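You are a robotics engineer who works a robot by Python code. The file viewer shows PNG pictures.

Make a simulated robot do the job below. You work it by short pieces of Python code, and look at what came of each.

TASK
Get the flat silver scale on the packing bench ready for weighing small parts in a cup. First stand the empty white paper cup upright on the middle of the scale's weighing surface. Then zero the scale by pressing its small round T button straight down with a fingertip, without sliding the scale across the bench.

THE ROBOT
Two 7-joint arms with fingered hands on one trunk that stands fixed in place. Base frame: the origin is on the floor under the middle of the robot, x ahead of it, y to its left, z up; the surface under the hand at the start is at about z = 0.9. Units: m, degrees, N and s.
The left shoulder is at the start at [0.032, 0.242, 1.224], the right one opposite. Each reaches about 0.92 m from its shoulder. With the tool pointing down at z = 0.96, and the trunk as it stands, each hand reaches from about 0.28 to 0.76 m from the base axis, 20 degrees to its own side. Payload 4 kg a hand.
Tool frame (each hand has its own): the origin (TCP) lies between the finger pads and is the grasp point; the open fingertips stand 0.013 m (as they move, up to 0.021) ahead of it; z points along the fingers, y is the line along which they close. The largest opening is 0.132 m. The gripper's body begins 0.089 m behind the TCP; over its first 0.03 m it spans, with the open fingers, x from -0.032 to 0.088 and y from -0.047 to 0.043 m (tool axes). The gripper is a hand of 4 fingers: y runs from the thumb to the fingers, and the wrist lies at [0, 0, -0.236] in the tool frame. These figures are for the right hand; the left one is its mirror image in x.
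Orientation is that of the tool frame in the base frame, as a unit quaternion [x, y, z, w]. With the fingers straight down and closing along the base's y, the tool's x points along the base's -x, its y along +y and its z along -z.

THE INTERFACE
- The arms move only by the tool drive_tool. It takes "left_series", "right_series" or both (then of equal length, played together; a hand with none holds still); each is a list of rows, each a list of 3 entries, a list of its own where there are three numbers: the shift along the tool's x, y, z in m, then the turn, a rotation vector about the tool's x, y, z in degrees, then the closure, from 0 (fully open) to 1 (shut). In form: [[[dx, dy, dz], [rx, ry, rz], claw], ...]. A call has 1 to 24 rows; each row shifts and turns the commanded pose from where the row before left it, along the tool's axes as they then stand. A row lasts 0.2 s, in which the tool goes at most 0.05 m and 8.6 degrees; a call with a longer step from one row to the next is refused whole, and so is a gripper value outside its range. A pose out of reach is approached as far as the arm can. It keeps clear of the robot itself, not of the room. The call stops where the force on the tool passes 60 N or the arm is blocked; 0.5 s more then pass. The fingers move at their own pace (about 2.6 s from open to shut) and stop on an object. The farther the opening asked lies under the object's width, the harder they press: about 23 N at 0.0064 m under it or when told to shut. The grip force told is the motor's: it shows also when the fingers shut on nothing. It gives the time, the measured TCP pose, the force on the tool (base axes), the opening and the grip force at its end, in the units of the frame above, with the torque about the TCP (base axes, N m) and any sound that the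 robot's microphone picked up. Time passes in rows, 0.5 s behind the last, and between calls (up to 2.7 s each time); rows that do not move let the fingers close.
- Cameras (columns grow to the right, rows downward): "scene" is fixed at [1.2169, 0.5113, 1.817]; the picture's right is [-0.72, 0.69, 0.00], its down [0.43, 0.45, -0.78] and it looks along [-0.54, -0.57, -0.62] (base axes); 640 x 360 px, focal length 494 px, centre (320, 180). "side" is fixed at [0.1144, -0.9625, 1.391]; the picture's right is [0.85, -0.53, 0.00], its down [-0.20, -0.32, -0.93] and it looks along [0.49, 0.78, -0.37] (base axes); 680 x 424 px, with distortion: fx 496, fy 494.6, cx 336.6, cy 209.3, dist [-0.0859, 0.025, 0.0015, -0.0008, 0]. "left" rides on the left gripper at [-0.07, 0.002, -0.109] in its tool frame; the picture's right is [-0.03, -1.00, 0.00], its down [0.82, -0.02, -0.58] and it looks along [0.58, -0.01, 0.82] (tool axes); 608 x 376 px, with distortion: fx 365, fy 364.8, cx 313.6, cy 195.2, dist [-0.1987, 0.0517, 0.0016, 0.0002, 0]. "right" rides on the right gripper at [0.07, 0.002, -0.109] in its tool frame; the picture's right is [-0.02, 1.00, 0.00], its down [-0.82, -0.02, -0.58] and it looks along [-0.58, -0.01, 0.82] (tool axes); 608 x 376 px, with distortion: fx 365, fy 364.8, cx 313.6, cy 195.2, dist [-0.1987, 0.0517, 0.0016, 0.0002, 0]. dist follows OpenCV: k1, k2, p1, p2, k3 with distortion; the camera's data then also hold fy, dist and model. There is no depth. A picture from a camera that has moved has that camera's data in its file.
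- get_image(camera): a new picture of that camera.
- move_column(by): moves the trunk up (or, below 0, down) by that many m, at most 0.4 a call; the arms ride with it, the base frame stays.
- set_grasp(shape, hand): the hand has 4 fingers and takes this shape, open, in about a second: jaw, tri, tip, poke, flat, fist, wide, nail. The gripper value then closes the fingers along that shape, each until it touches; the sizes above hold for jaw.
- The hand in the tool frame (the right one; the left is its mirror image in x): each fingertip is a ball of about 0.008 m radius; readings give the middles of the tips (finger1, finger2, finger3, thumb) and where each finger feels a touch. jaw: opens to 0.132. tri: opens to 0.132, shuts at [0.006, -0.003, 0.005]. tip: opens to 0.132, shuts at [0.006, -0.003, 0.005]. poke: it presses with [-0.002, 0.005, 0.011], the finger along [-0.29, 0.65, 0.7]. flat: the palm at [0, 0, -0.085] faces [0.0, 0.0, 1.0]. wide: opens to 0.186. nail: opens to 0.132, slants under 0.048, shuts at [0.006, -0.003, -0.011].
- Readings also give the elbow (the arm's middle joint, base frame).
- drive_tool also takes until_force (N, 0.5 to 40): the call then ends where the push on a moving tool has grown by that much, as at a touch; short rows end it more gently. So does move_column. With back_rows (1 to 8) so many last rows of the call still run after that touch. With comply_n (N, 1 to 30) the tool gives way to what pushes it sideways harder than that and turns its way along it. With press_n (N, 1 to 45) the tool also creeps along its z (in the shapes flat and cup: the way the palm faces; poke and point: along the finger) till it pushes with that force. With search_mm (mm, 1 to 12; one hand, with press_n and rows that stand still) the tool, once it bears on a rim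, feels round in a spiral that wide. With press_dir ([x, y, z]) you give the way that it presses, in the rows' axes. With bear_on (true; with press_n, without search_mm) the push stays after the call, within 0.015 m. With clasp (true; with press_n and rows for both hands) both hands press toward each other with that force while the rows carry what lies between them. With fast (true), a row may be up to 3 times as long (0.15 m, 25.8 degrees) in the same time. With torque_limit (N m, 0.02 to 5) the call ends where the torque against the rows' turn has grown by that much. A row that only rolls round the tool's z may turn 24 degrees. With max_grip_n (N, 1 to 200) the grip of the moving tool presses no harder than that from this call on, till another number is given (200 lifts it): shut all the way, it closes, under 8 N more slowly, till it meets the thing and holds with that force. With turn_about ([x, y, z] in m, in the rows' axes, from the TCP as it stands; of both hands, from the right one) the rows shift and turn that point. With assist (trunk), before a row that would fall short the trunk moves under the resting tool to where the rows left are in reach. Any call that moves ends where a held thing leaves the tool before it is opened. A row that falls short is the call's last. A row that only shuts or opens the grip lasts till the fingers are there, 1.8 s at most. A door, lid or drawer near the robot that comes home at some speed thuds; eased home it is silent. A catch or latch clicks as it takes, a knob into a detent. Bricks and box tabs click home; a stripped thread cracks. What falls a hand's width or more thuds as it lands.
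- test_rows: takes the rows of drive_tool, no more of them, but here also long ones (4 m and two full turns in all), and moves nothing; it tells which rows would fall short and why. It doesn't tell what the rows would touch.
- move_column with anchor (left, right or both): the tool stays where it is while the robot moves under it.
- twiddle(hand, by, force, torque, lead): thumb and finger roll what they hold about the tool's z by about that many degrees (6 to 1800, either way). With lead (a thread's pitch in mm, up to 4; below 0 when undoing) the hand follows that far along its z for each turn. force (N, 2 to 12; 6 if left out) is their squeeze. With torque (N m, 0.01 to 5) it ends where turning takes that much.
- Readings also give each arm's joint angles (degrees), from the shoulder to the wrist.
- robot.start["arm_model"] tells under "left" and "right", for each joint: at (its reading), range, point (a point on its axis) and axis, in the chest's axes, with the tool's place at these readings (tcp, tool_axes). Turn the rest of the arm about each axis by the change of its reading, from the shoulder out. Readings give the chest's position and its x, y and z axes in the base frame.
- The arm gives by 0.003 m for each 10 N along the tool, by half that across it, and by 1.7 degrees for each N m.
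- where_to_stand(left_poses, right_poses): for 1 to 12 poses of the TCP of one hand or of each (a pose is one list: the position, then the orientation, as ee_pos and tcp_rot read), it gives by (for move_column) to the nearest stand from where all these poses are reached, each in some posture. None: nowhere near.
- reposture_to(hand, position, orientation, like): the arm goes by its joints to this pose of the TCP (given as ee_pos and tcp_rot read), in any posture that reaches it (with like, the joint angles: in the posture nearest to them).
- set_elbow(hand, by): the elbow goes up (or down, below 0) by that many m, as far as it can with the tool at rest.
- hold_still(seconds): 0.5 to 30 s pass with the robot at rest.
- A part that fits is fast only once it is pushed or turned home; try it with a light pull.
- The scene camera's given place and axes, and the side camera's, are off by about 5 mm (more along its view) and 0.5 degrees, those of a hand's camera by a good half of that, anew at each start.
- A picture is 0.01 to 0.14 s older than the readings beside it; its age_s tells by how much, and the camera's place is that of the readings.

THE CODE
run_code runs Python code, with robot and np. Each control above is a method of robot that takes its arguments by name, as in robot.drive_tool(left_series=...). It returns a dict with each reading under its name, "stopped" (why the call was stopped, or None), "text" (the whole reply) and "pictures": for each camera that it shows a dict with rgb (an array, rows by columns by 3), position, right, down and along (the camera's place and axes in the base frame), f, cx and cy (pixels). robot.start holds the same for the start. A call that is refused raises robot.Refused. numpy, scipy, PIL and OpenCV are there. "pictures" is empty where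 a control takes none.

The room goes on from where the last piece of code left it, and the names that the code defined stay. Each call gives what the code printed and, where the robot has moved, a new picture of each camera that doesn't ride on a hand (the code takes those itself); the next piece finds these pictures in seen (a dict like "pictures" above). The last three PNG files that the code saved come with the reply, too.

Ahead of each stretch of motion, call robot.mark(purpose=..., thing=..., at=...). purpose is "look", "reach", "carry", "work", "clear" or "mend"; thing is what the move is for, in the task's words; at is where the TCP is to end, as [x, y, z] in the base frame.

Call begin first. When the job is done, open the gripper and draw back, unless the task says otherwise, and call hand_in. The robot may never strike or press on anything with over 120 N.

Request:
begin()

```text
The code runs in /workdir/runs/start0.
time: 0.0
left_ee_pos: [0.3978, 0.0251, 1.1839]
left_tcp_rot: [0.001, 1.0, 0.0, -0.001]
left_contact_force: [0.3, -0.1, -0.9]
left_torque: [0.02, 0.02, 0.05]
left_grip_width: 0.132
left_gripper_force: 0.0
left_shape: jaw
left_fingertips: [[-0.0184, 0.0739, 0.0042], [0.0173, 0.0739, 0.005], [0.0183, -0.074, 0.0051], [-0.0183, -0.0736, 0.0043]]
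left_joint angles: [105.3, 19.2, -71.2, 103.8, -72.1, 108.8, -0.5]
left_elbow: [0.3635, 0.3283, 1.3074]
right_ee_pos: [0.4564, -0.4414, 1.1309]
right_tcp_rot: [0.001, 1.0, -0.001, -0.001]
right_contact_force: [-0.1, -1.0, 0.6]
right_torque: [0.0, 0.01, -0.02]
right_grip_width: 0.1319
right_gripper_force: 0.1
right_shape: jaw
right_fingertips: [[0.0177, 0.0743, 0.0053], [-0.0181, 0.0742, 0.0049], [-0.0182, -0.0746, 0.0048], [0.0178, -0.0743, 0.0052]]
right_joint angles: [89.1, 68.8, -61.3, 98.6, -87.4, 115.2, 120.0]
right_elbow: [0.1861, -0.5593, 1.2312]
trunk travel left (down, up): [-0.45, 0.305]
chest position: [0.0141, 0.0001, 1.2231]
chest axes: [[0.9988, 0.0002, -0.0483], [-0.0002, 1.0, 0.0], [0.0483, 0.0, 0.9988]]
at 0 s; pictures: scene, side
```

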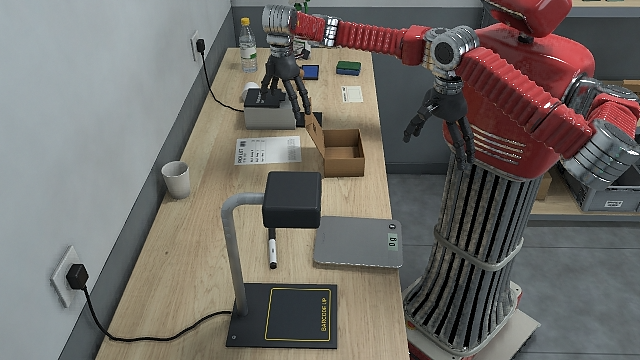

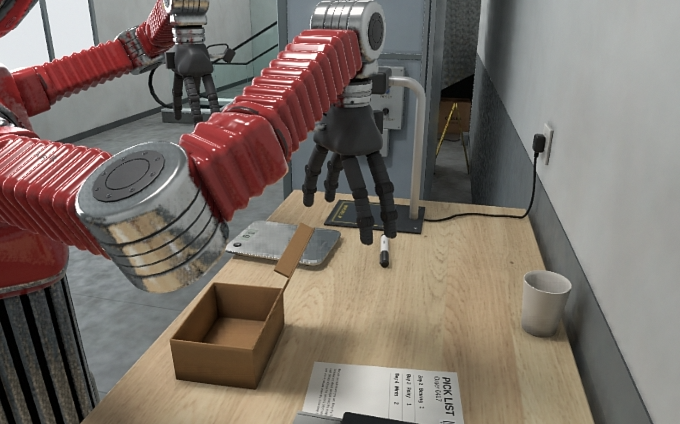

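```python
import numpy as np, cv2
from PIL import Image
print(robot.start.keys())
P={}
for c in ['scene','side','left','right']:
    r=robot.get_image(camera=c)
    P[c]=r['pictures'][c]
    print(c,{k:v for k,v in P[c].items() if k!='rgb'})
Image.fromarray(P['scene']['rgb']).resize((1920,1080),Image.LANCZOS).save('scene.png')
Image.fromarray(P['left']['rgb']).resize((1216,752),Image.LANCZOS).save('left.png')
Image.fromarray(P['right']['rgb']).resize((1216,752),Image.LANCZOS).save('right.png')
print(robot.start['arm_model'])
```

```text
dict_keys(['stopped', 'text', 'time', 'left_ee_pos', 'left_tcp_rot', 'left_contact_force', 'left_torque', 'left_grip_width', 'left_gripper_force', 'left_shape', 'left_fingertips', 'left_joint angles', 'left_elbow', 'right_ee_pos', 'right_tcp_rot', 'right_contact_force', 'right_torque', 'right_grip_width', 'right_gripper_force', 'right_shape', 'right_fingertips', 'right_joint angles', 'right_elbow', 'trunk travel left (down, up)', 'chest position', 'chest axes', 'pictures', 'arm_model'])
scene {'position': array([1.2169, 0.5113, 1.817 ]), 'right': array([-0.7236,  0.6902,  0.    ]), 'down': array([ 0.4299,  0.4507, -0.7824]), 'along': array([-0.54  , -0.5661, -0.6228]), 'f': 494.5, 'cx': 320.0, 'cy': 180.0, 'age_s': 0.102}
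side {'position': array([ 0.1144, -0.9625,  1.391 ]), 'right': array([ 0.8463, -0.5328,  0.    ]), 'down': array([-0.1993, -0.3165, -0.9274]), 'along': array([ 0.4941,  0.7848, -0.374 ]), 'f': 496.0, 'cx': 336.6, 'cy': 209.3, 'fy': 494.6, 'dist': array([-0.0859,  0.025 ,  0.0015, -0.0008,  0.    ]), 'model': 'radial', 'age_s': 0.092}
left {'position': array([0.4668, 0.0271, 1.2932]), 'right': array([ 2.510e-02, -9.997e-01,  4.000e-04]), 'down': array([-0.8156, -0.0202,  0.5782]), 'along': array([-0.578 , -0.0149, -0.8159]), 'f': 365.0, 'cx': 313.6, 'cy': 195.2, 'fy': 364.8, 'dist': array([-0.1987,  0.0517,  0.0016,  0.0002,  0.    ]), 'model': 'radial', 'age_s': 0.104}
right {'position': array([ 0.3862, -0.4398,  1.2395]), 'right': array([ 2.600e-02,  9.997e-01, -9.000e-04]), 'down': array([ 0.8154, -0.0207,  0.5785]), 'along': array([ 0.5783, -0.0157, -0.8157]), 'f': 365.0, 'cx': 313.6, 'cy': 195.2, 'fy': 364.8, 'dist': array([-0.1987,  0.0517,  0.0016,  0.0002,  0.    ]), 'model': 'radial', 'age_s': 0.1}
{'left': {'at': [105.29, 19.22, -71.19, 103.76, -72.12, 108.84, -0.47], 'range': [[-66.0, 170.0], [-23.0, 147.0], [-147.0, 147.0], [2.0, 144.0], [-164.0, 164.0], [-115.0, 115.0], [-172.0, 172.0]], 'point': [[0.0189, 0.1705, 0.0015], [0.0189, 0.2424, 0.0015], [0.1155, 0.2774, 0.0279], [0.3476, 0.3313, 0.1019], [0.3756, 0.2357, 0.146], [0.374, 0.0257, 0.2176], [0.3766, 0.0257, 0.1627]], 'axis': [[0.0, -1.0, 0.0], [-0.2644, 0.0, 0.9644], [-0.9106, -0.3292, -0.2497], [0.3527, -0.3045, -0.8848], [0.0075, 0.9464, -0.3228], [0.9988, 0.0085, 0.0482], [-0.0482, -0.0001, 0.9988]], 'slides': [False, False, False, False, False, False, False], 'tcp': [0.3854, 0.0257, -0.0185], 'tool_axes': [[-0.9988, -0.0003, -0.0482], [-0.0003, 1.0, 0.0001], [0.0482, 0.0001, -0.9988]]}, 'right': {'at':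 [89.06, 68.85, -61.28, 98.64, -87.38, 115.23, 120.03], 'range': [[-66.0, 170.0], [-23.0, 147.0], [-147.0, 147.0], [2.0, 144.0], [-164.0, 164.0], [-115.0, 115.0], [-172.0, 172.0]], 'point': [[0.0189, -0.1704, 0.0015], [0.0189, -0.2423, 0.0015], [0.0572, -0.3413, 0.0009], [0.172, -0.5623, 0.0139], [0.2663, -0.542, 0.0643], [0.4354, -0.4414, 0.1672], [0.438, -0.4415, 0.1122]], 'axis': [[0.0, -1.0, 0.0], [-0.0155, 0.0, -0.9999], [0.3608, -0.9326, -0.0056], [-0.4345, -0.1734, 0.8838], [0.7616, 0.453, 0.4633], [-0.5001, 0.8656, -0.0243], [0.0482, -0.0002, -0.9988]], 'slides': [False, False, False, False, False, False, False], 'tcp': [0.4468, -0.4415, -0.0689], 'tool_axes': [[-0.9988, -0.0004, -0.0482], [-0.0004, 1.0, -0.0002], [0.0482, -0.0002, -0.9988]]}}
at 0 s; pictures: scene.png, left.png, right.png
```

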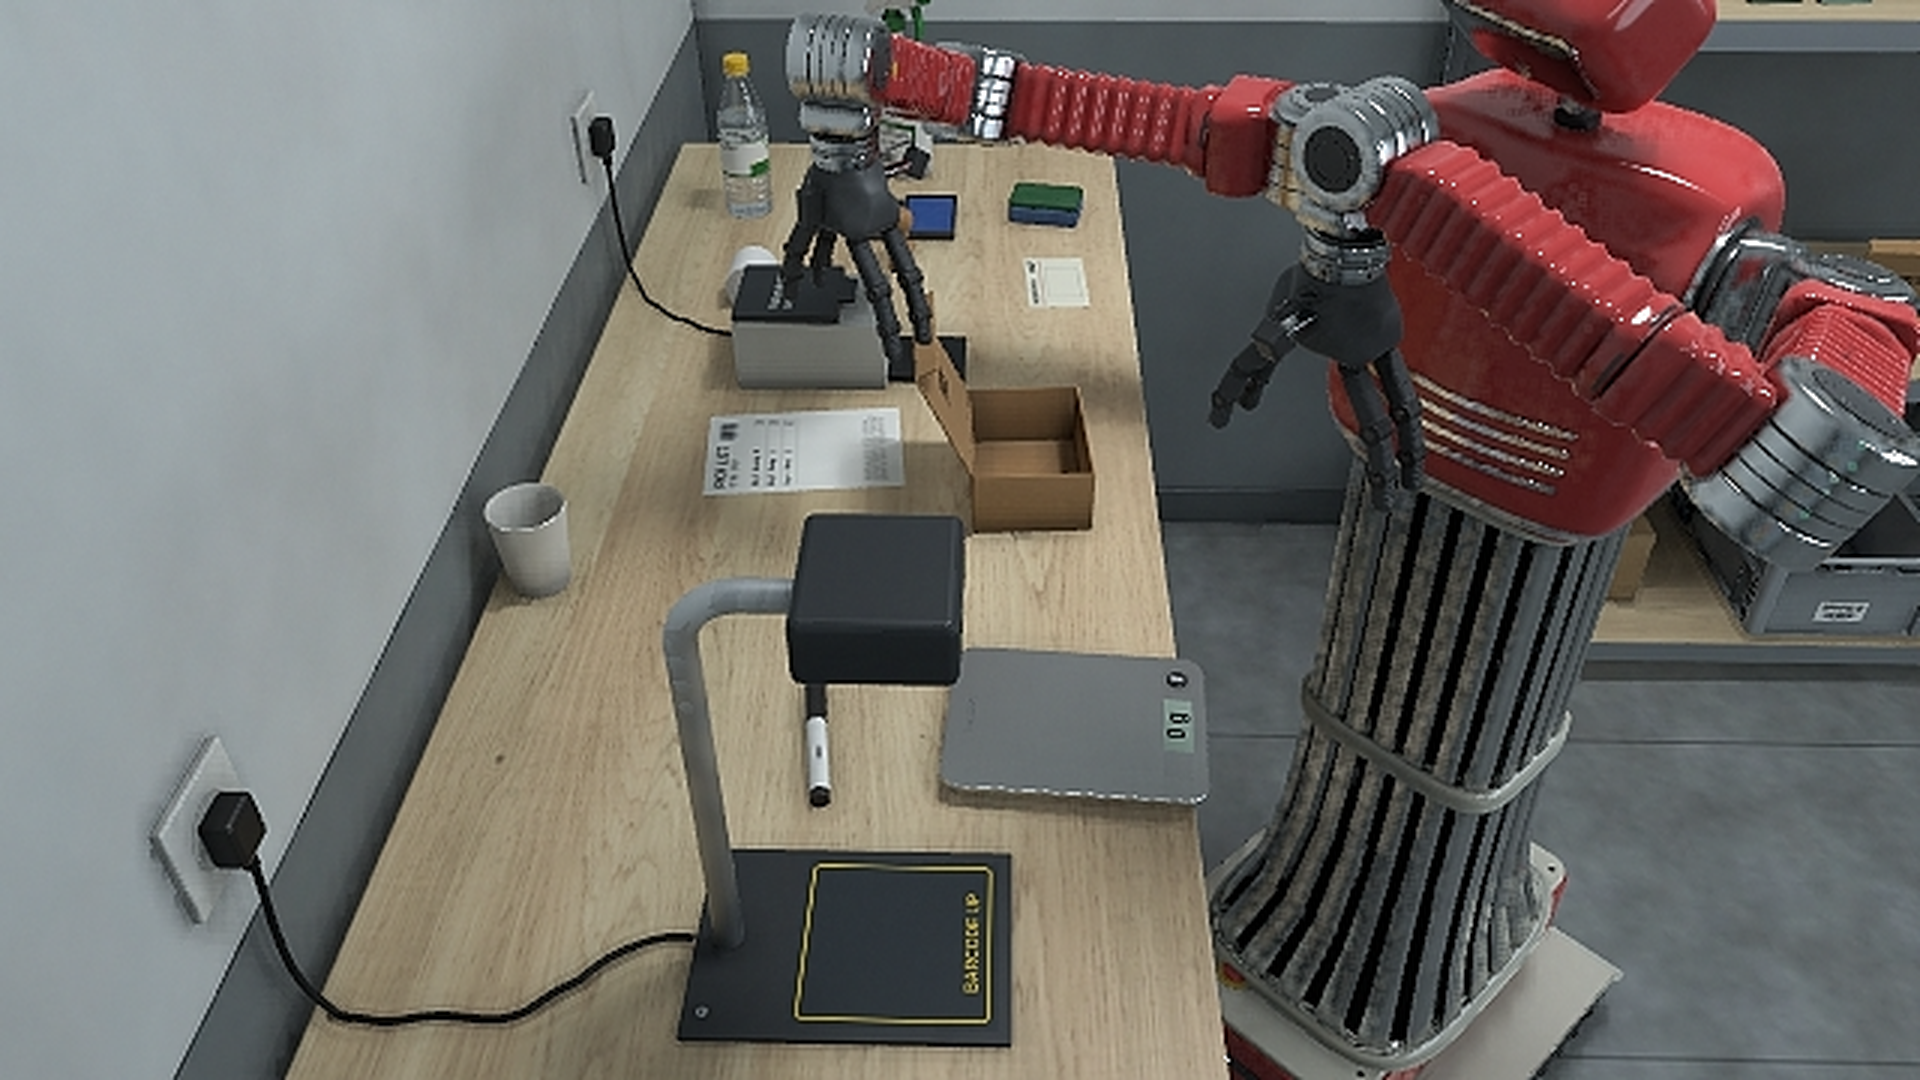

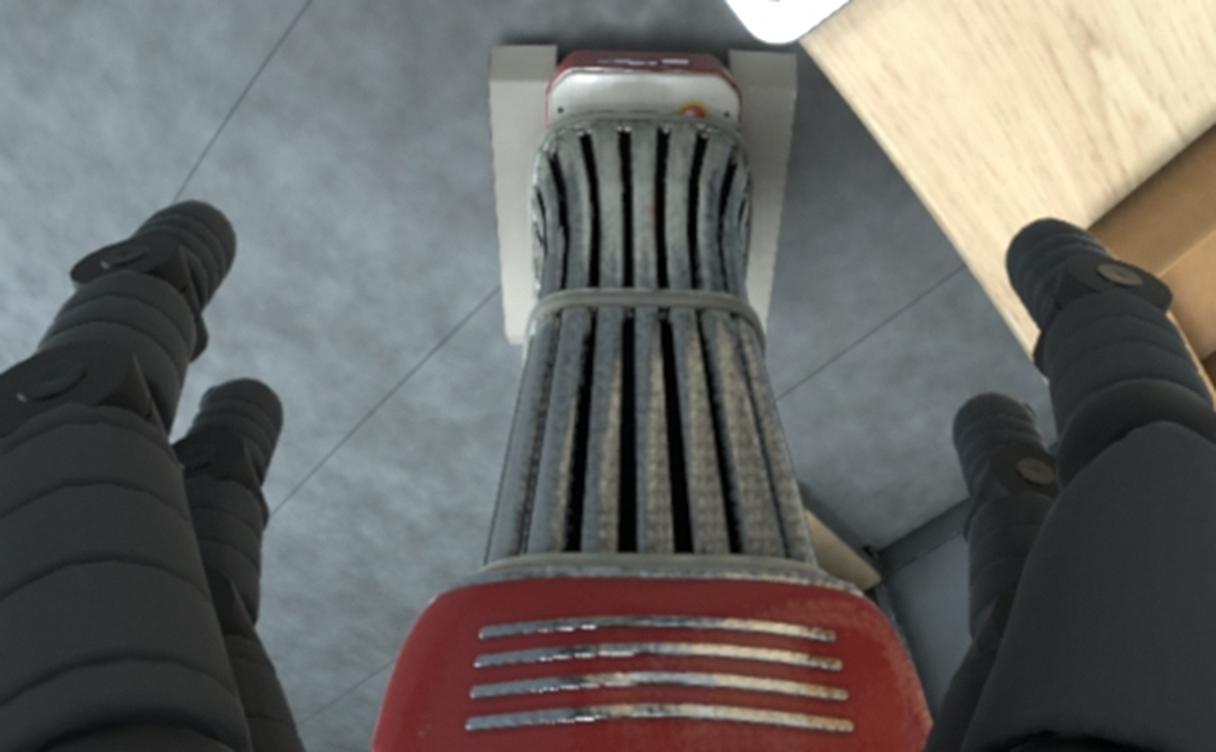

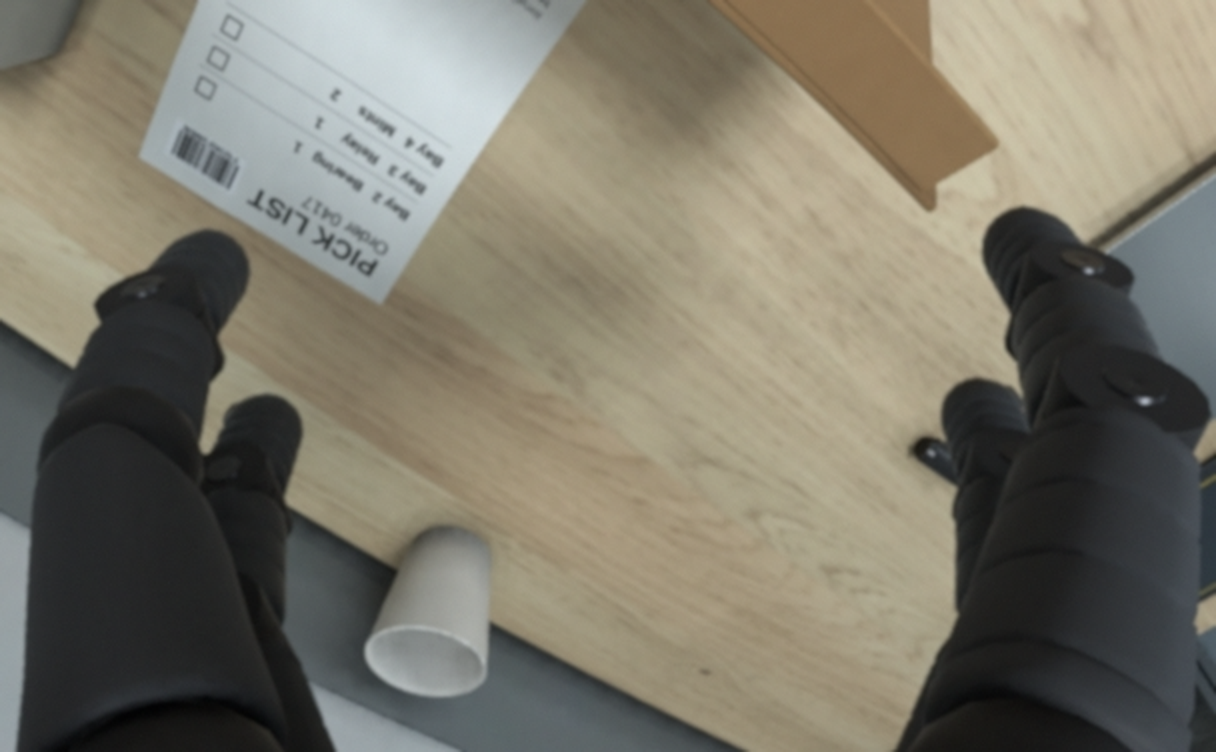

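```python
from scipy.spatial.transform import Rotation as R
def ray(p,u,v):
    K=np.array([[p['f'],0,p['cx']],[0,p.get('fy',p['f']),p['cy']],[0,0,1.]])
    d=np.array(p.get('dist',np.zeros(5)),float)
    n=cv2.undistortPointsIter(np.array([[[u,v]]],float),K,d,None,None,(3,100,1e-9))[0,0]
    w=n[0]*np.array(p['right'])+n[1]*np.array(p['down'])+np.array(p['along'])
    return np.array(p['position']),w/np.linalg.norm(w)
def onz(p,u,v,z):
    o,w=ray(p,u,v); return o+w*(z-o[2])/w[2]
def proj(p,X):
    X=np.atleast_2d(X)-p['position']
    c=np.stack([X@p['right'],X@p['down'],X@p['along']],1)
    K=np.array([[p['f'],0,p['cx']],[0,p.get('fy',p['f']),p['cy']],[0,0,1.]])
    d=np.array(p.get('dist',np.zeros(5)),float)
    return cv2.projectPoints(c,np.zeros(3),np.zeros(3),K,d)[0][:,0]
def tri(obs):
    A=np.zeros((3,3));b=np.zeros(3);rs=[]
    for p,u,v in obs:
        o,w=ray(p,u,v);M=np.eye(3)-np.outer(w,w);A+=M;b+=M@o;rs.append((o,M))
    X=np.linalg.solve(A,b)
    return X,[np.linalg.norm(M@(X-o)) for o,M in rs]
def crop(p,x0,y0,x1,y1,s,name,grid=10):
    im=cv2.resize(p['rgb'][y0:y1,x0:x1],None,fx=s,fy=s,interpolation=cv2.INTER_CUBIC).copy()
    if grid:
        for x in range((x0//grid+1)*grid,x1,grid):
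            X=int((x-x0+.5)*s); cv2.line(im,(X,0),(X,8),(255,0,0),1); cv2.putText(im,str(x),(X-12,20),0,0.4,(255,0,0),1)
        for y in range((y0//grid+1)*grid,y1,grid):
            Y=int((y-y0+.5)*s); cv2.line(im,(0,Y),(8,Y),(255,0,0),1); cv2.putText(im,str(y),(10,Y+4),0,0.4,(255,0,0),1)
    if name: Image.fromarray(im).save(name)
    return im
crop(P['scene'],300,200,420,280,10,'a.png')
crop(P['side'],210,205,350,285,9,'b.png')
a=crop(P['scene'],150,150,210,210,10,None);b=crop(P['side'],505,262,585,342,7.5,None);c=crop(P['right'],165,255,265,355,6,None)
Image.fromarray(np.hstack([a,b,c])).save('c.png')
```

```text
at 0 s; pictures: a.png, b.png, c.png
```

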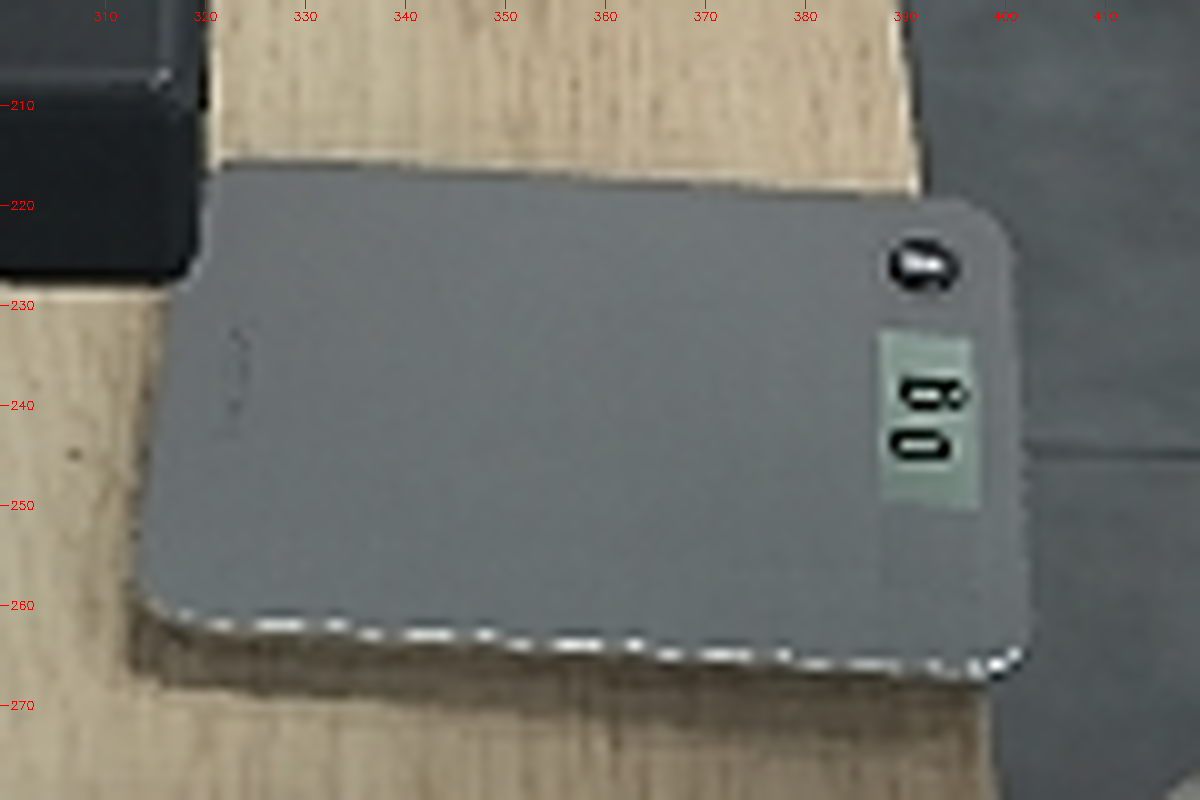

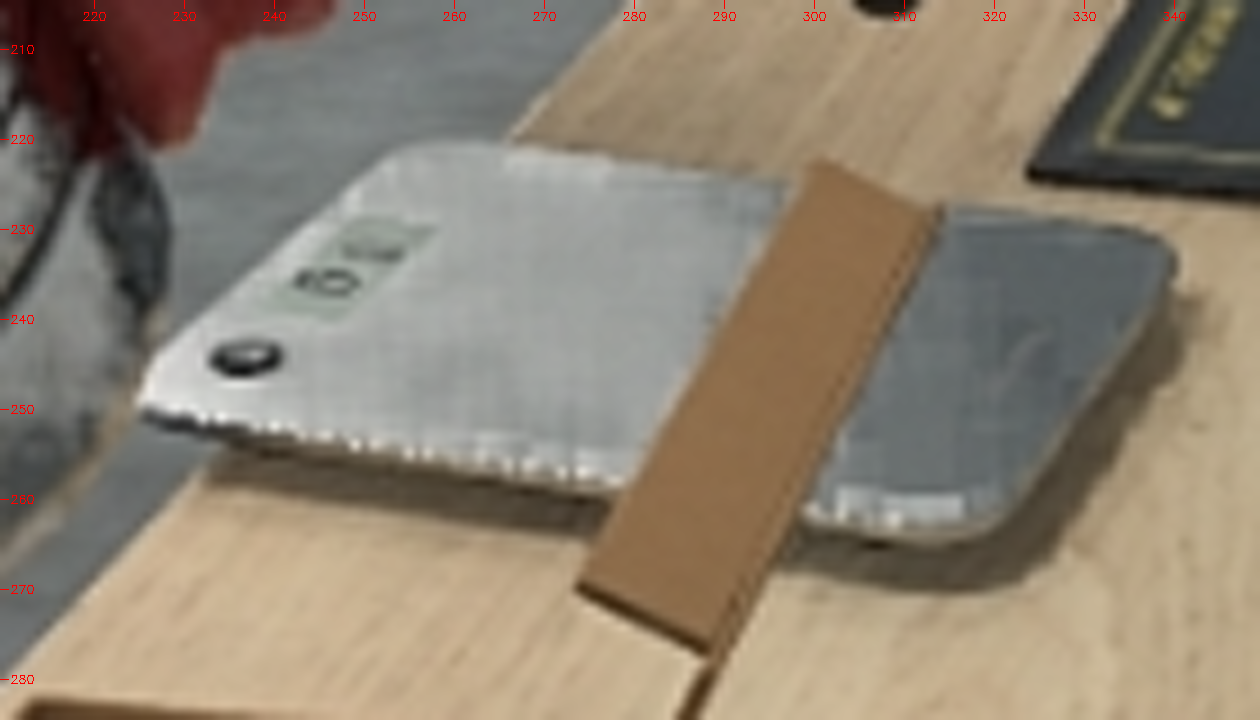

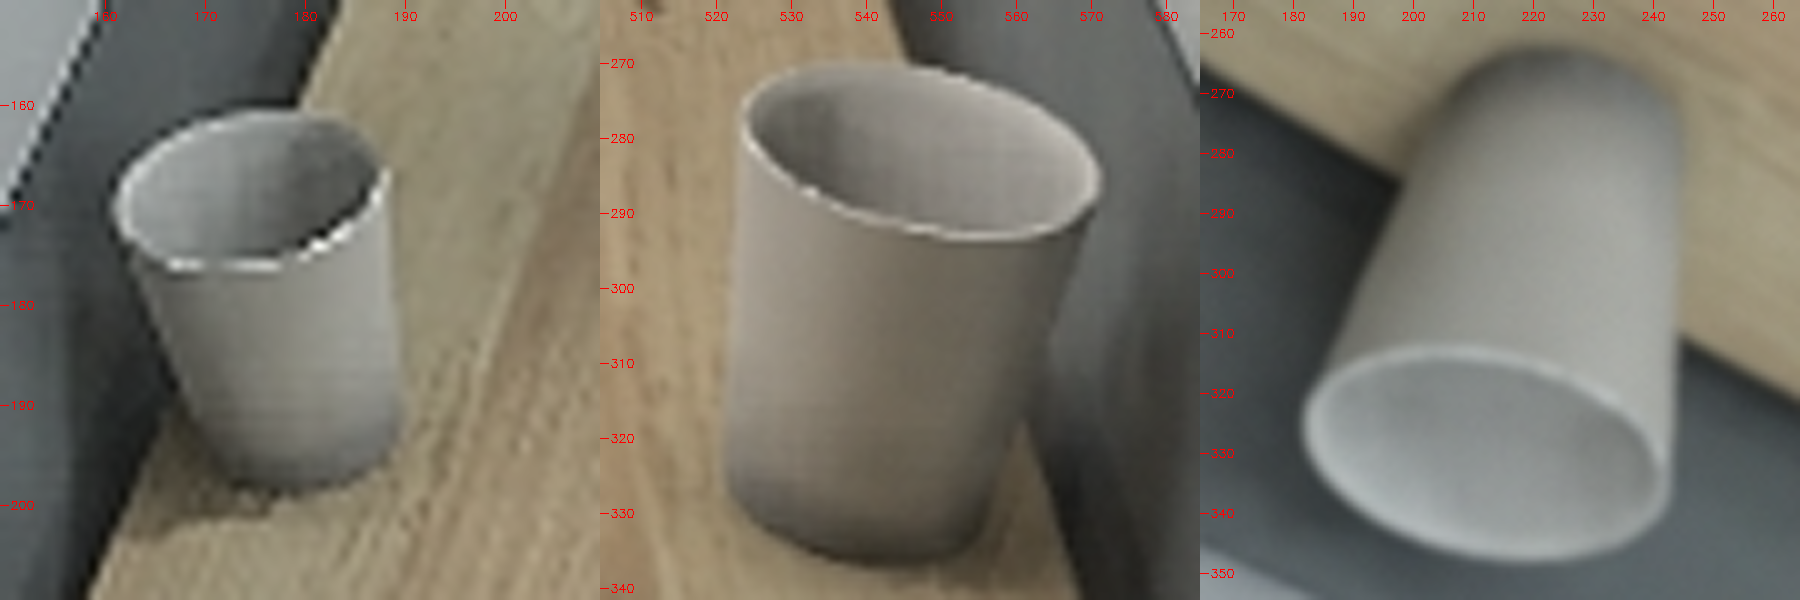

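```python
S,D,RH,LH=P['scene'],P['side'],P['right'],P['left']
np.set_printoptions(precision=4,suppress=True)
print('cup rim',tri([(S,174.7,168.4),(D,547.4,281.7),(RH,212.2,330)]))
print('cup rim',tri([(S,174.7,168.4),(D,547.4,281.7)]))
print('button',tri([(S,391.8,226),(D,236.7,244.2)]))
print('disp',tri([(S,392.2,241.5),(D,248,234.5)]))
# paper corners
print('paper c1',tri([(S,704/3-.33,494/3-.33),(RH,383/2-.25,302/2-.25),(D,457,372)]))
print('paper c2',tri([(S,710/3-.33,415/3-.33),(RH,139/2-.25,156/2-.25)]))
print('knot',tri([(S,499/3-.33,759/3-.33),(RH,705/2-.25,672/2-.25)]))
crop(D,290,60,460,280,5,'a.png')
crop(S,200,160,350,355,5,'b.png')
crop(D,160,210,480,424,4,'c.png',20)
```

```text
cup rim (array([ 0.7556, -0.567 ,  0.9904]), [np.float64(0.008302767043764136), np.float64(0.005091194844486431), np.float64(0.0041263151196402805)])
cup rim (array([ 0.7574, -0.5633,  0.9895]), [np.float64(0.006300118798602996), np.float64(0.006300118798603224)])
button (array([ 0.442 , -0.034 ,  0.9233]), [np.float64(0.002255419841642144), np.float64(0.002255419841642234)])
disp (array([0.4833, 0.002 , 0.922 ]), [np.float64(0.002194165949982803), np.float64(0.002194165949982817)])
paper c1 (array([ 0.5629, -0.5705,  0.9022]), [np.float64(0.008532937112823194), np.float64(0.004677791099688041), np.float64(0.005300252313130929)])
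paper c2 (array([ 0.4688, -0.6847,  0.9015]), [np.float64(0.006197432992441672), np.float64(0.006197432992441957)])
knot (array([ 0.9052, -0.3863,  0.8984]), [np.float64(0.006086993391226357), np.float64(0.006086993391226556)])
at 0 s; pictures: a.png, b.png, c.png
```

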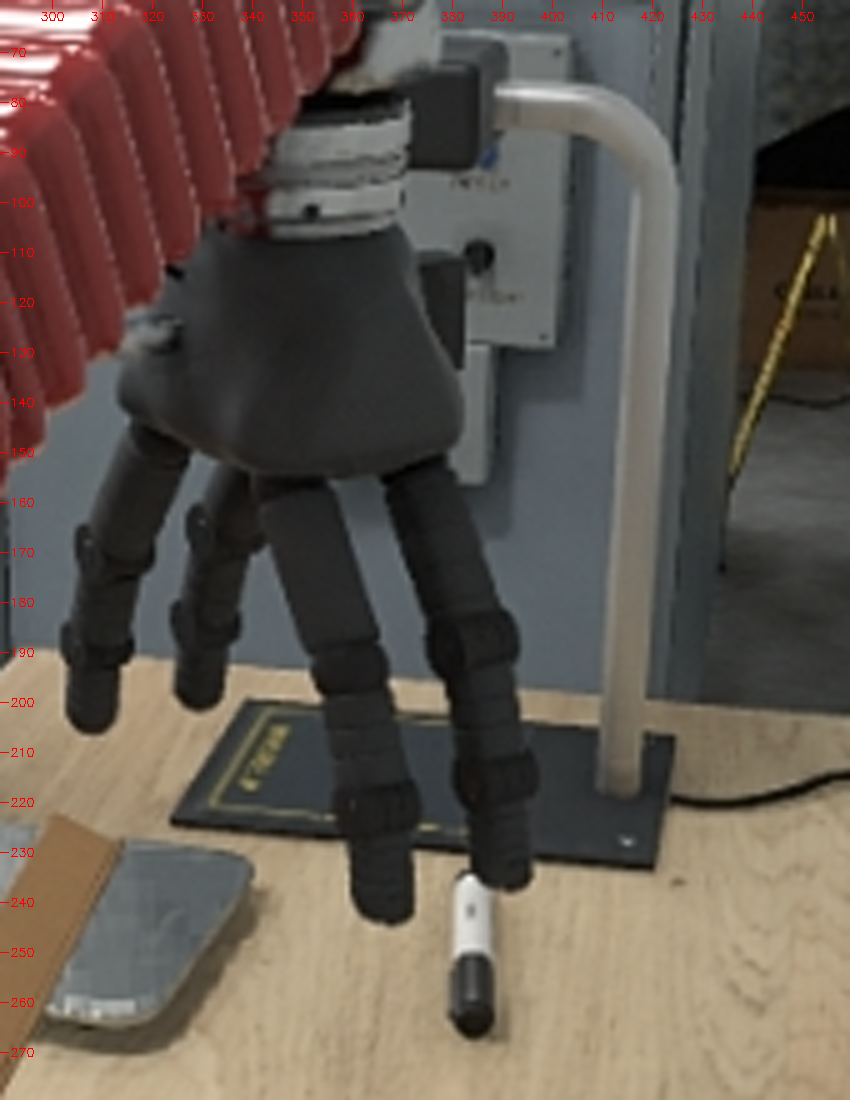

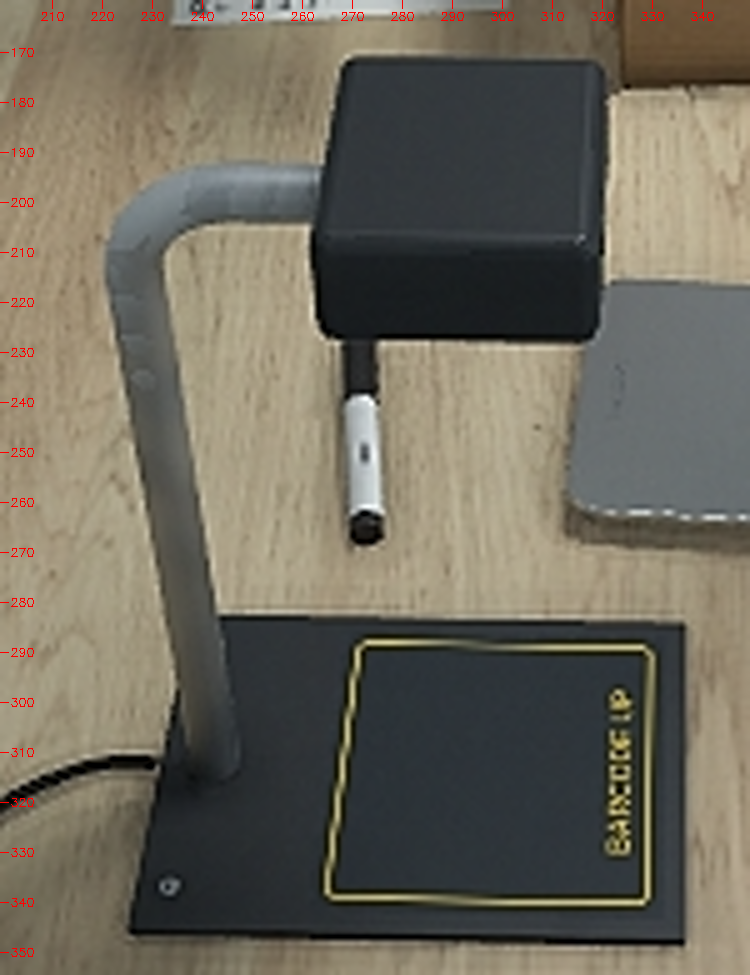

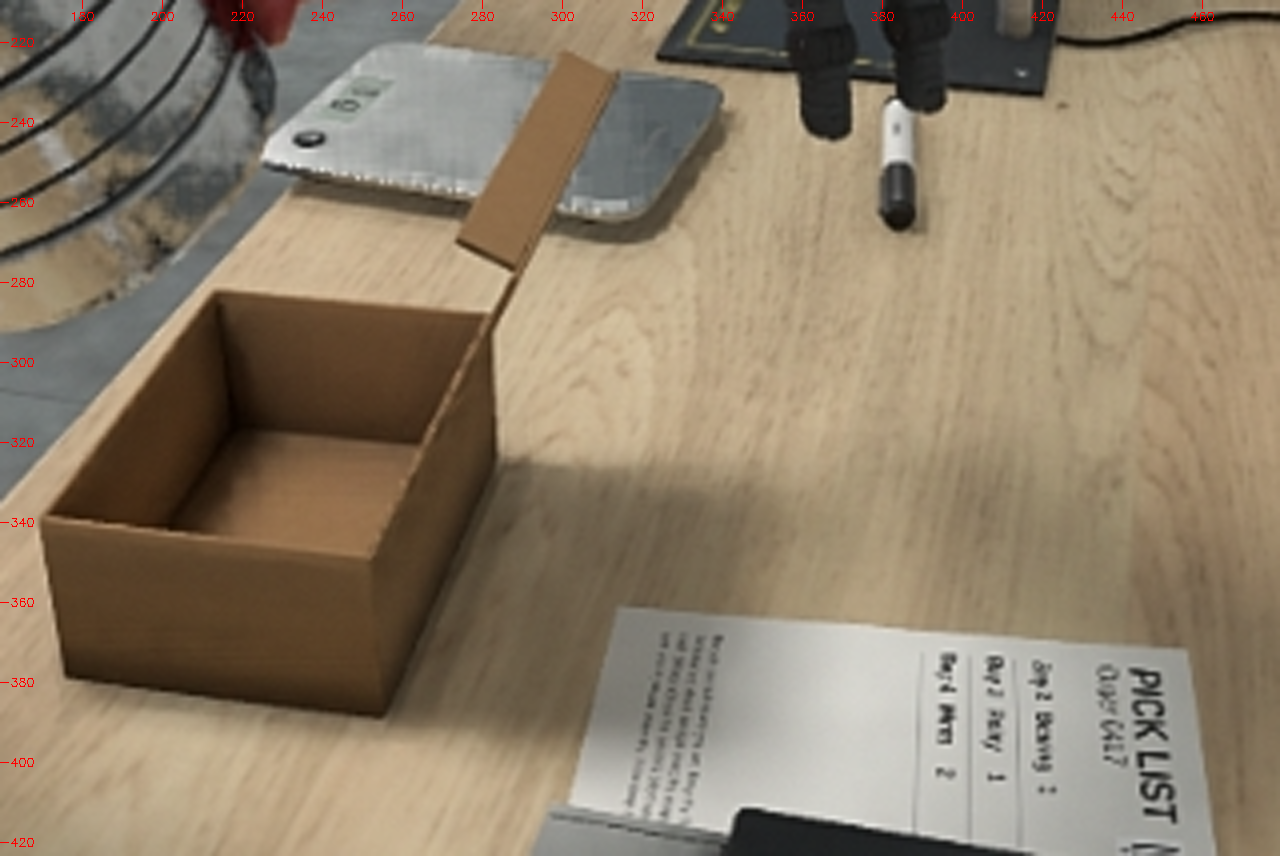

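```python
def tips(st,h):
    Rm=R.from_quat(st[h+'_tcp_rot']).as_matrix()
    return np.array(st[h+'_ee_pos'])+np.array(st[h+'_fingertips'])@Rm.T
st=robot.start
for h in ['left','right']:
    T=tips(st,h); print(h,T); print(proj(S,T)); print(proj(D,T)); print(proj(P[h],T))
crop(S,225,80,385,185,8,'a.png')
crop(S,395,105,485,180,10,'b.png')
crop(D,160,70,240,135,10,'c.png')
```

```text
left [[ 0.4163  0.099   1.1797]
 [ 0.3806  0.099   1.1789]
 [ 0.3793 -0.0489  1.1788]
 [ 0.4159 -0.0485  1.1796]]
[[457.1319 165.4121]
 [466.4622 158.9405]
 [412.9943 132.0125]
 [403.3225 137.7639]]
[[193.1267 117.0606]
 [176.7495 119.3206]
 [197.3397 132.6016]
 [215.8569 129.7562]]
[[108.8833 122.8701]
 [132.6736 202.0749]
 [490.2611 211.4987]
 [518.0109 133.0205]]
right [[ 0.4388 -0.3671  1.1255]
 [ 0.4746 -0.3672  1.1258]
 [ 0.4744 -0.516   1.1262]
 [ 0.4384 -0.5157  1.1259]]
[[304.1354 110.5492]
 [294.2179 115.1368]
 [259.8538  95.3848]
 [269.7529  91.3359]]
[[307.4892 204.6256]
 [328.4164 199.825 ]
 [389.3733 234.9075]
 [365.9919 241.6157]]
[[518.867  127.5706]
 [495.519  207.1142]
 [136.4051 214.5315]
 [110.1925 136.5039]]
at 0 s; pictures: a.png, b.png, c.png
```

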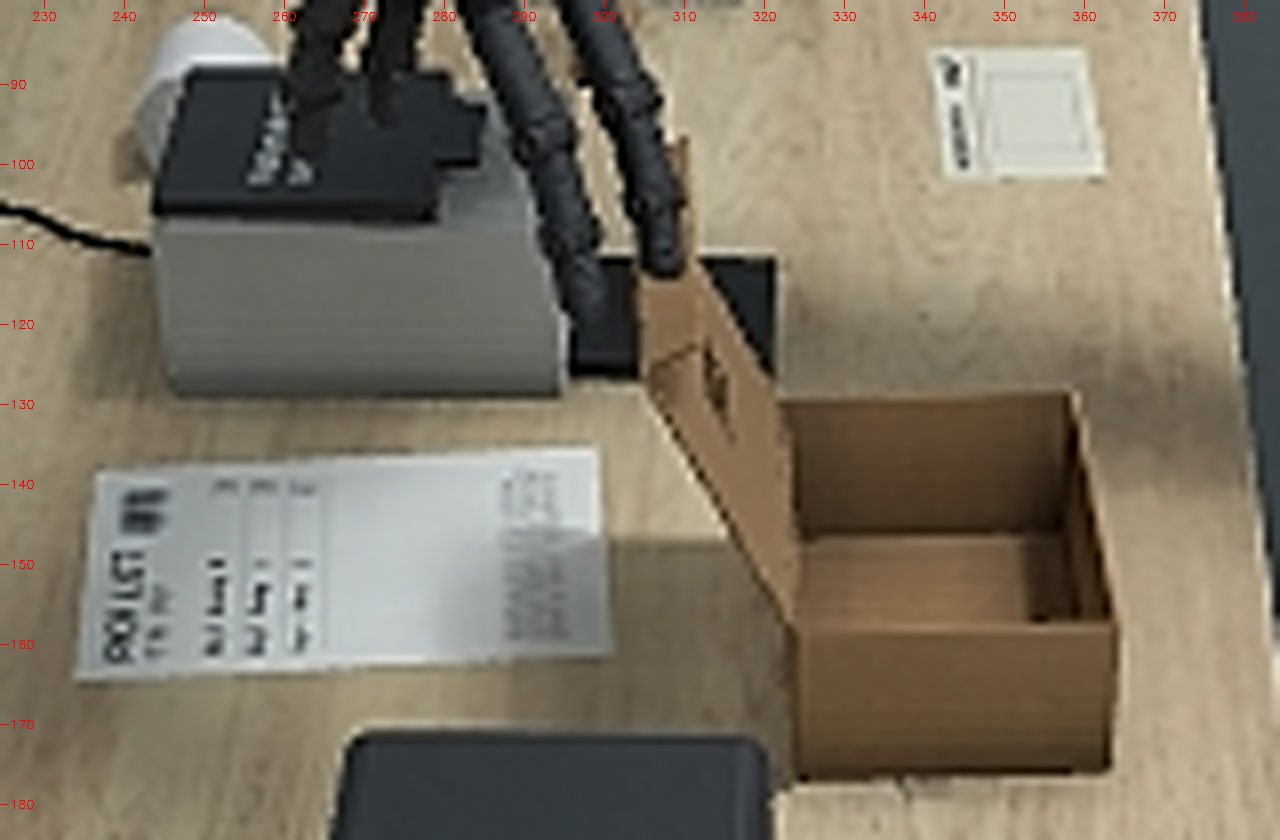

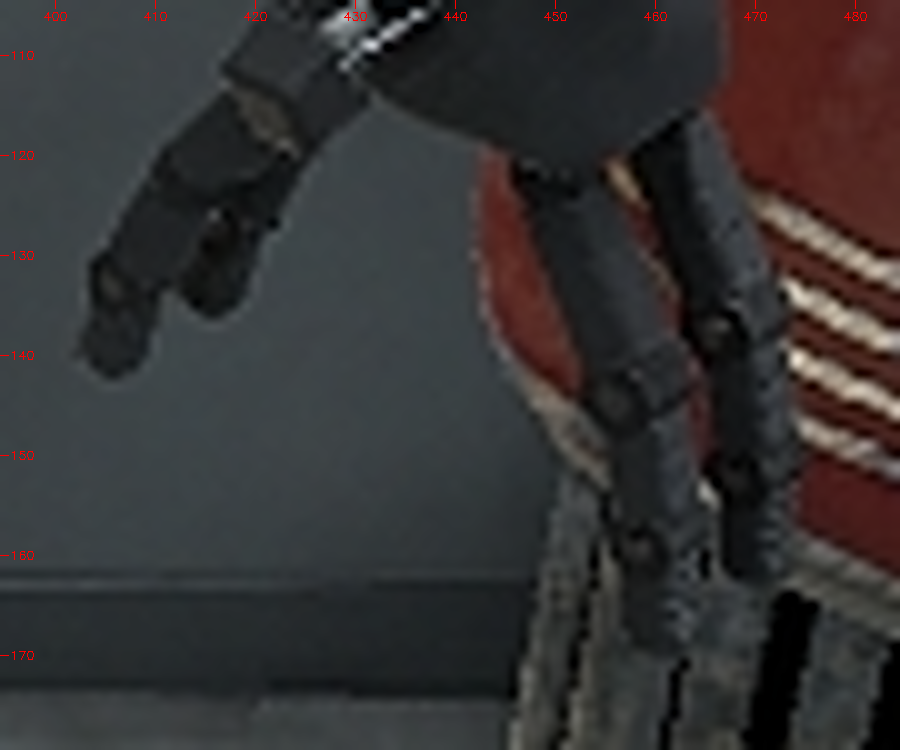

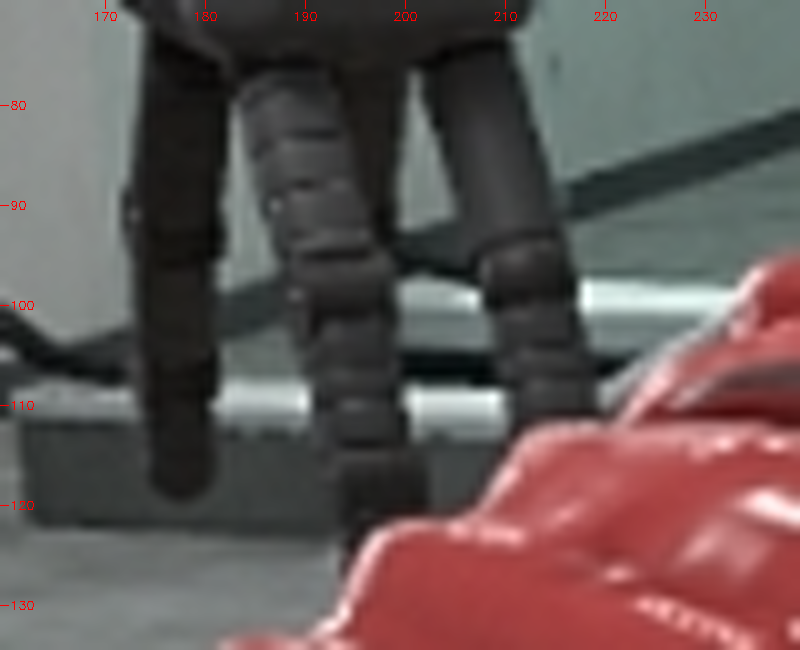

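```python
from scipy.optimize import least_squares
def corr(p,d):
    # d: rotvec (cam axes, rad), shift (cam axes)
    A=np.stack([p['right'],p['down'],p['along']],1)
    U,_,Vt=np.linalg.svd(A);A=U@Vt
    B=A@R.from_rotvec(d[:3]).as_matrix()
    q=dict(p);q['right'],q['down'],q['along']=B.T;q['position']=np.array(p['position'])+A@d[3:]
    return q
TL,TR=tips(st,'left'),tips(st,'right')
PIC={'S':S,'D':D,'R0':RH,'L0':LH}; CAM={'S':0,'D':1,'R0':2,'L0':3}
known=[('S',TL[0],460.3,166.3,1),('S',TL[1],469.5,159.5,1),('S',TL[2],415.7,133,.7),('S',TL[3],406,139,.7),
('S',TR[0],307,111.3,.7),('S',TR[1],297.3,116.3,1),('S',TR[2],262.7,96.5,1),('S',TR[3],272.3,92.5,1),
('D',TL[1],177.6,116.2,.7),('D',TR[0],307.9,201.2,.7),('D',TR[1],329.3,196.9,.7),('D',TR[2],390,231.3,1),('D',TR[3],366.3,238,1),
('R0',TR[0],512.3,124.8,3),('R0',TR[1],489.8,207.3,3),('R0',TR[2],130.8,215.8,3),('R0',TR[3],103.3,135.8,3),
('L0',TL[0],95.8,121.3,3),('L0',TL[1],121.3,207.3,3),('L0',TL[2],495.8,215.8,3),('L0',TL[3],524.8,129.8,3)]
pts={'cup':[('S',174.7,168.4),('D',547.4,281.7),('R0',212.2,330)],
'button':[('S',391.8,226),('D',236.7,244.2)],
'disp':[('S',392.2,241.5),('D',248,234.5)],
'T_p1':[('S',233.8,164.7),('R0',191.3,151),('D',456.3,371.7)],
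'T_p2':[('S',236.4,138.3),('R0',69.3,77.8)],
'T_p3':[('S',301,161.2),('D',314,361)],
'T_knot':[('S',166,252.7),('R0',352.3,335.8),('D',425.3,235.8)],
'sb1':[('S',336.5,284.7),('D',323.7,223.5)],
'sb2':[('S',336.3,347.5),('D',339.5,199.7)],
'sb3':[('S',225.5,345.8),('D',424.6,207)],
'box1':[('S',364,157.3),('D',213.3,282.3)],
'box2':[('S',359,128.5),('D',169.7,339)],
'box3':[('S',323.7,158),('D',282.5,288)],
'lid1':[('S',304.8,127.5),('D',314.3,227.3),('R0',466,104.5)],
'lid2':[('S',310.5,96.7),('D',273.5,269.7)],
}
def BA():
    names=list(pts)
    x0=np.concatenate([np.zeros(24),[0.9]]+[tri([(PIC[c],u,v) for c,u,v in pts[n]])[0] for n in names])
    def f(x):
        d=x[:24].reshape(4,6);Q={k:corr(PIC[k],d[CAM[k]]) for k in PIC};r=[]
        for i in range(4):
            s=1 if i<2 else .6
            r+=list(d[i,:3]/np.radians(.5*s))+list(d[i,3:]/(np.array([.005,.005,.009])*s))
        for c,X,u,v,s in known: r+=list((proj(Q[c],X)[0]-[u,v])/s)
        for i,n in enumerate(names):
            X=x[25+3*i:28+3*i]
            for c,u,v in pts[n]: r+=list((proj(Q[c],X)[0]-[u,v])/.6)
            if n.startswith('T_'): r.append((X[2]-x[24])/.0005)
        return np.array(r)
    o=least_squares(f,x0,x_scale=.001);x=o.x
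    print('rms',np.sqrt(np.mean(o.fun**2)),'max',np.abs(o.fun).max(),'table',x[24])
    d=x[:24].reshape(4,6);print(np.hstack([np.degrees(d[:,:3]),d[:,3:]]))
    W={n:x[25+3*i:28+3*i] for i,n in enumerate(names)}
    for n in W:print(n,W[n])
    return d,W,x[24]
dC,W,zt=BA()
Sc,Dc,Rc,Lc=[corr(p,d) for p,d in zip([S,D,RH,LH],dC)]
zs=W['disp'][2]
im=[]
# top view of the bench
def top(p,z,x0,x1,y0,y1,res=.001):
    xs=np.arange(x1,x0,-res);ys=np.arange(y1,y0,-res)
    X,Y=np.meshgrid(xs,ys,indexing='ij');G=np.stack([X.ravel(),Y.ravel(),np.full(X.size,z)],1)
    c=G-p['position'];a=c@p['right']/(c@p['along']);b=c@p['down']/(c@p['along'])
    k=np.array(p.get('dist',np.zeros(5)));r2=a*a+b*b;m=1+k[0]*r2+k[1]*r2*r2
    u=(a*m+2*k[2]*a*b+k[3]*(r2+2*a*a))*p['f']+p['cx'];v=(b*m+k[2]*(r2+2*b*b)+2*k[3]*a*b)*p.get('fy',p['f'])+p['cy']
    im=cv2.remap(p['rgb'],u.reshape(X.shape).astype('f4'),v.reshape(X.shape).astype('f4'),cv2.INTER_CUBIC)
    g=.05 if x1-x0>.15 else .01
    for x in np.arange(np.ceil(x0/g)*g,x1,g):
        i=int((x1-x)/res);cv2.line(im,(0,i),(10,i),(255,0,0));cv2.putText(im,'%.2f'%x,(12,i+4),0,.4,(255,0,0))
    for y in np.arange(np.ceil(y0/g)*g,y1,g):
        j=int((y1-y)/res);cv2.line(im,(j,0),(j,10),(255,0,0));cv2.putText(im,'%.2f'%y,(j-15,22),0,.4,(255,0,0))
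    return im
Image.fromarray(np.hstack([top(p,zs,.38,.72,-.24,.1,.0005) for p in (Sc,Dc)])).save('a.png')
Image.fromarray(top(Sc,zt,.1,1.15,-.9,.35,.00125)).save('b.png')
```

```text
rms 8.521447830359739 max 67.4122734103447 table 0.8938876908529765
[[ 1.1141  0.8581 -1.3693 -0.0238  0.0281  0.0049]
 [-2.0654  1.6993  0.6193 -0.0242 -0.0228 -0.0354]
 [ 2.4822  4.0222 -3.4062 -0.0093  0.0067 -0.0082]
 [ 0.0514  0.0242  0.0788  0.0011 -0.0008  0.0067]]
cup [ 0.7852 -0.5579  0.9639]
button [ 0.4354 -0.0455  0.9121]
disp [ 0.4776 -0.0094  0.9094]
T_p1 [ 0.5675 -0.5711  0.8905]
T_p2 [ 0.4803 -0.689   0.8944]
T_p3 [ 0.3925 -0.4458  0.8935]
T_knot [ 0.8694 -0.3224  0.8972]
sb1 [ 0.6718 -0.0188  0.8894]
sb2 [0.7901 0.0982 0.8862]
sb3 [ 0.955  -0.0688  0.8793]
box1 [ 0.3095 -0.2563  0.9669]
box2 [ 0.1995 -0.3722  0.9707]
box3 [ 0.4012 -0.3339  0.9649]
lid1 [ 0.4401 -0.3634  1.0769]
lid2 [ 0.3262 -0.4632  1.0898]
at 0 s; pictures: a.png, b.png
```

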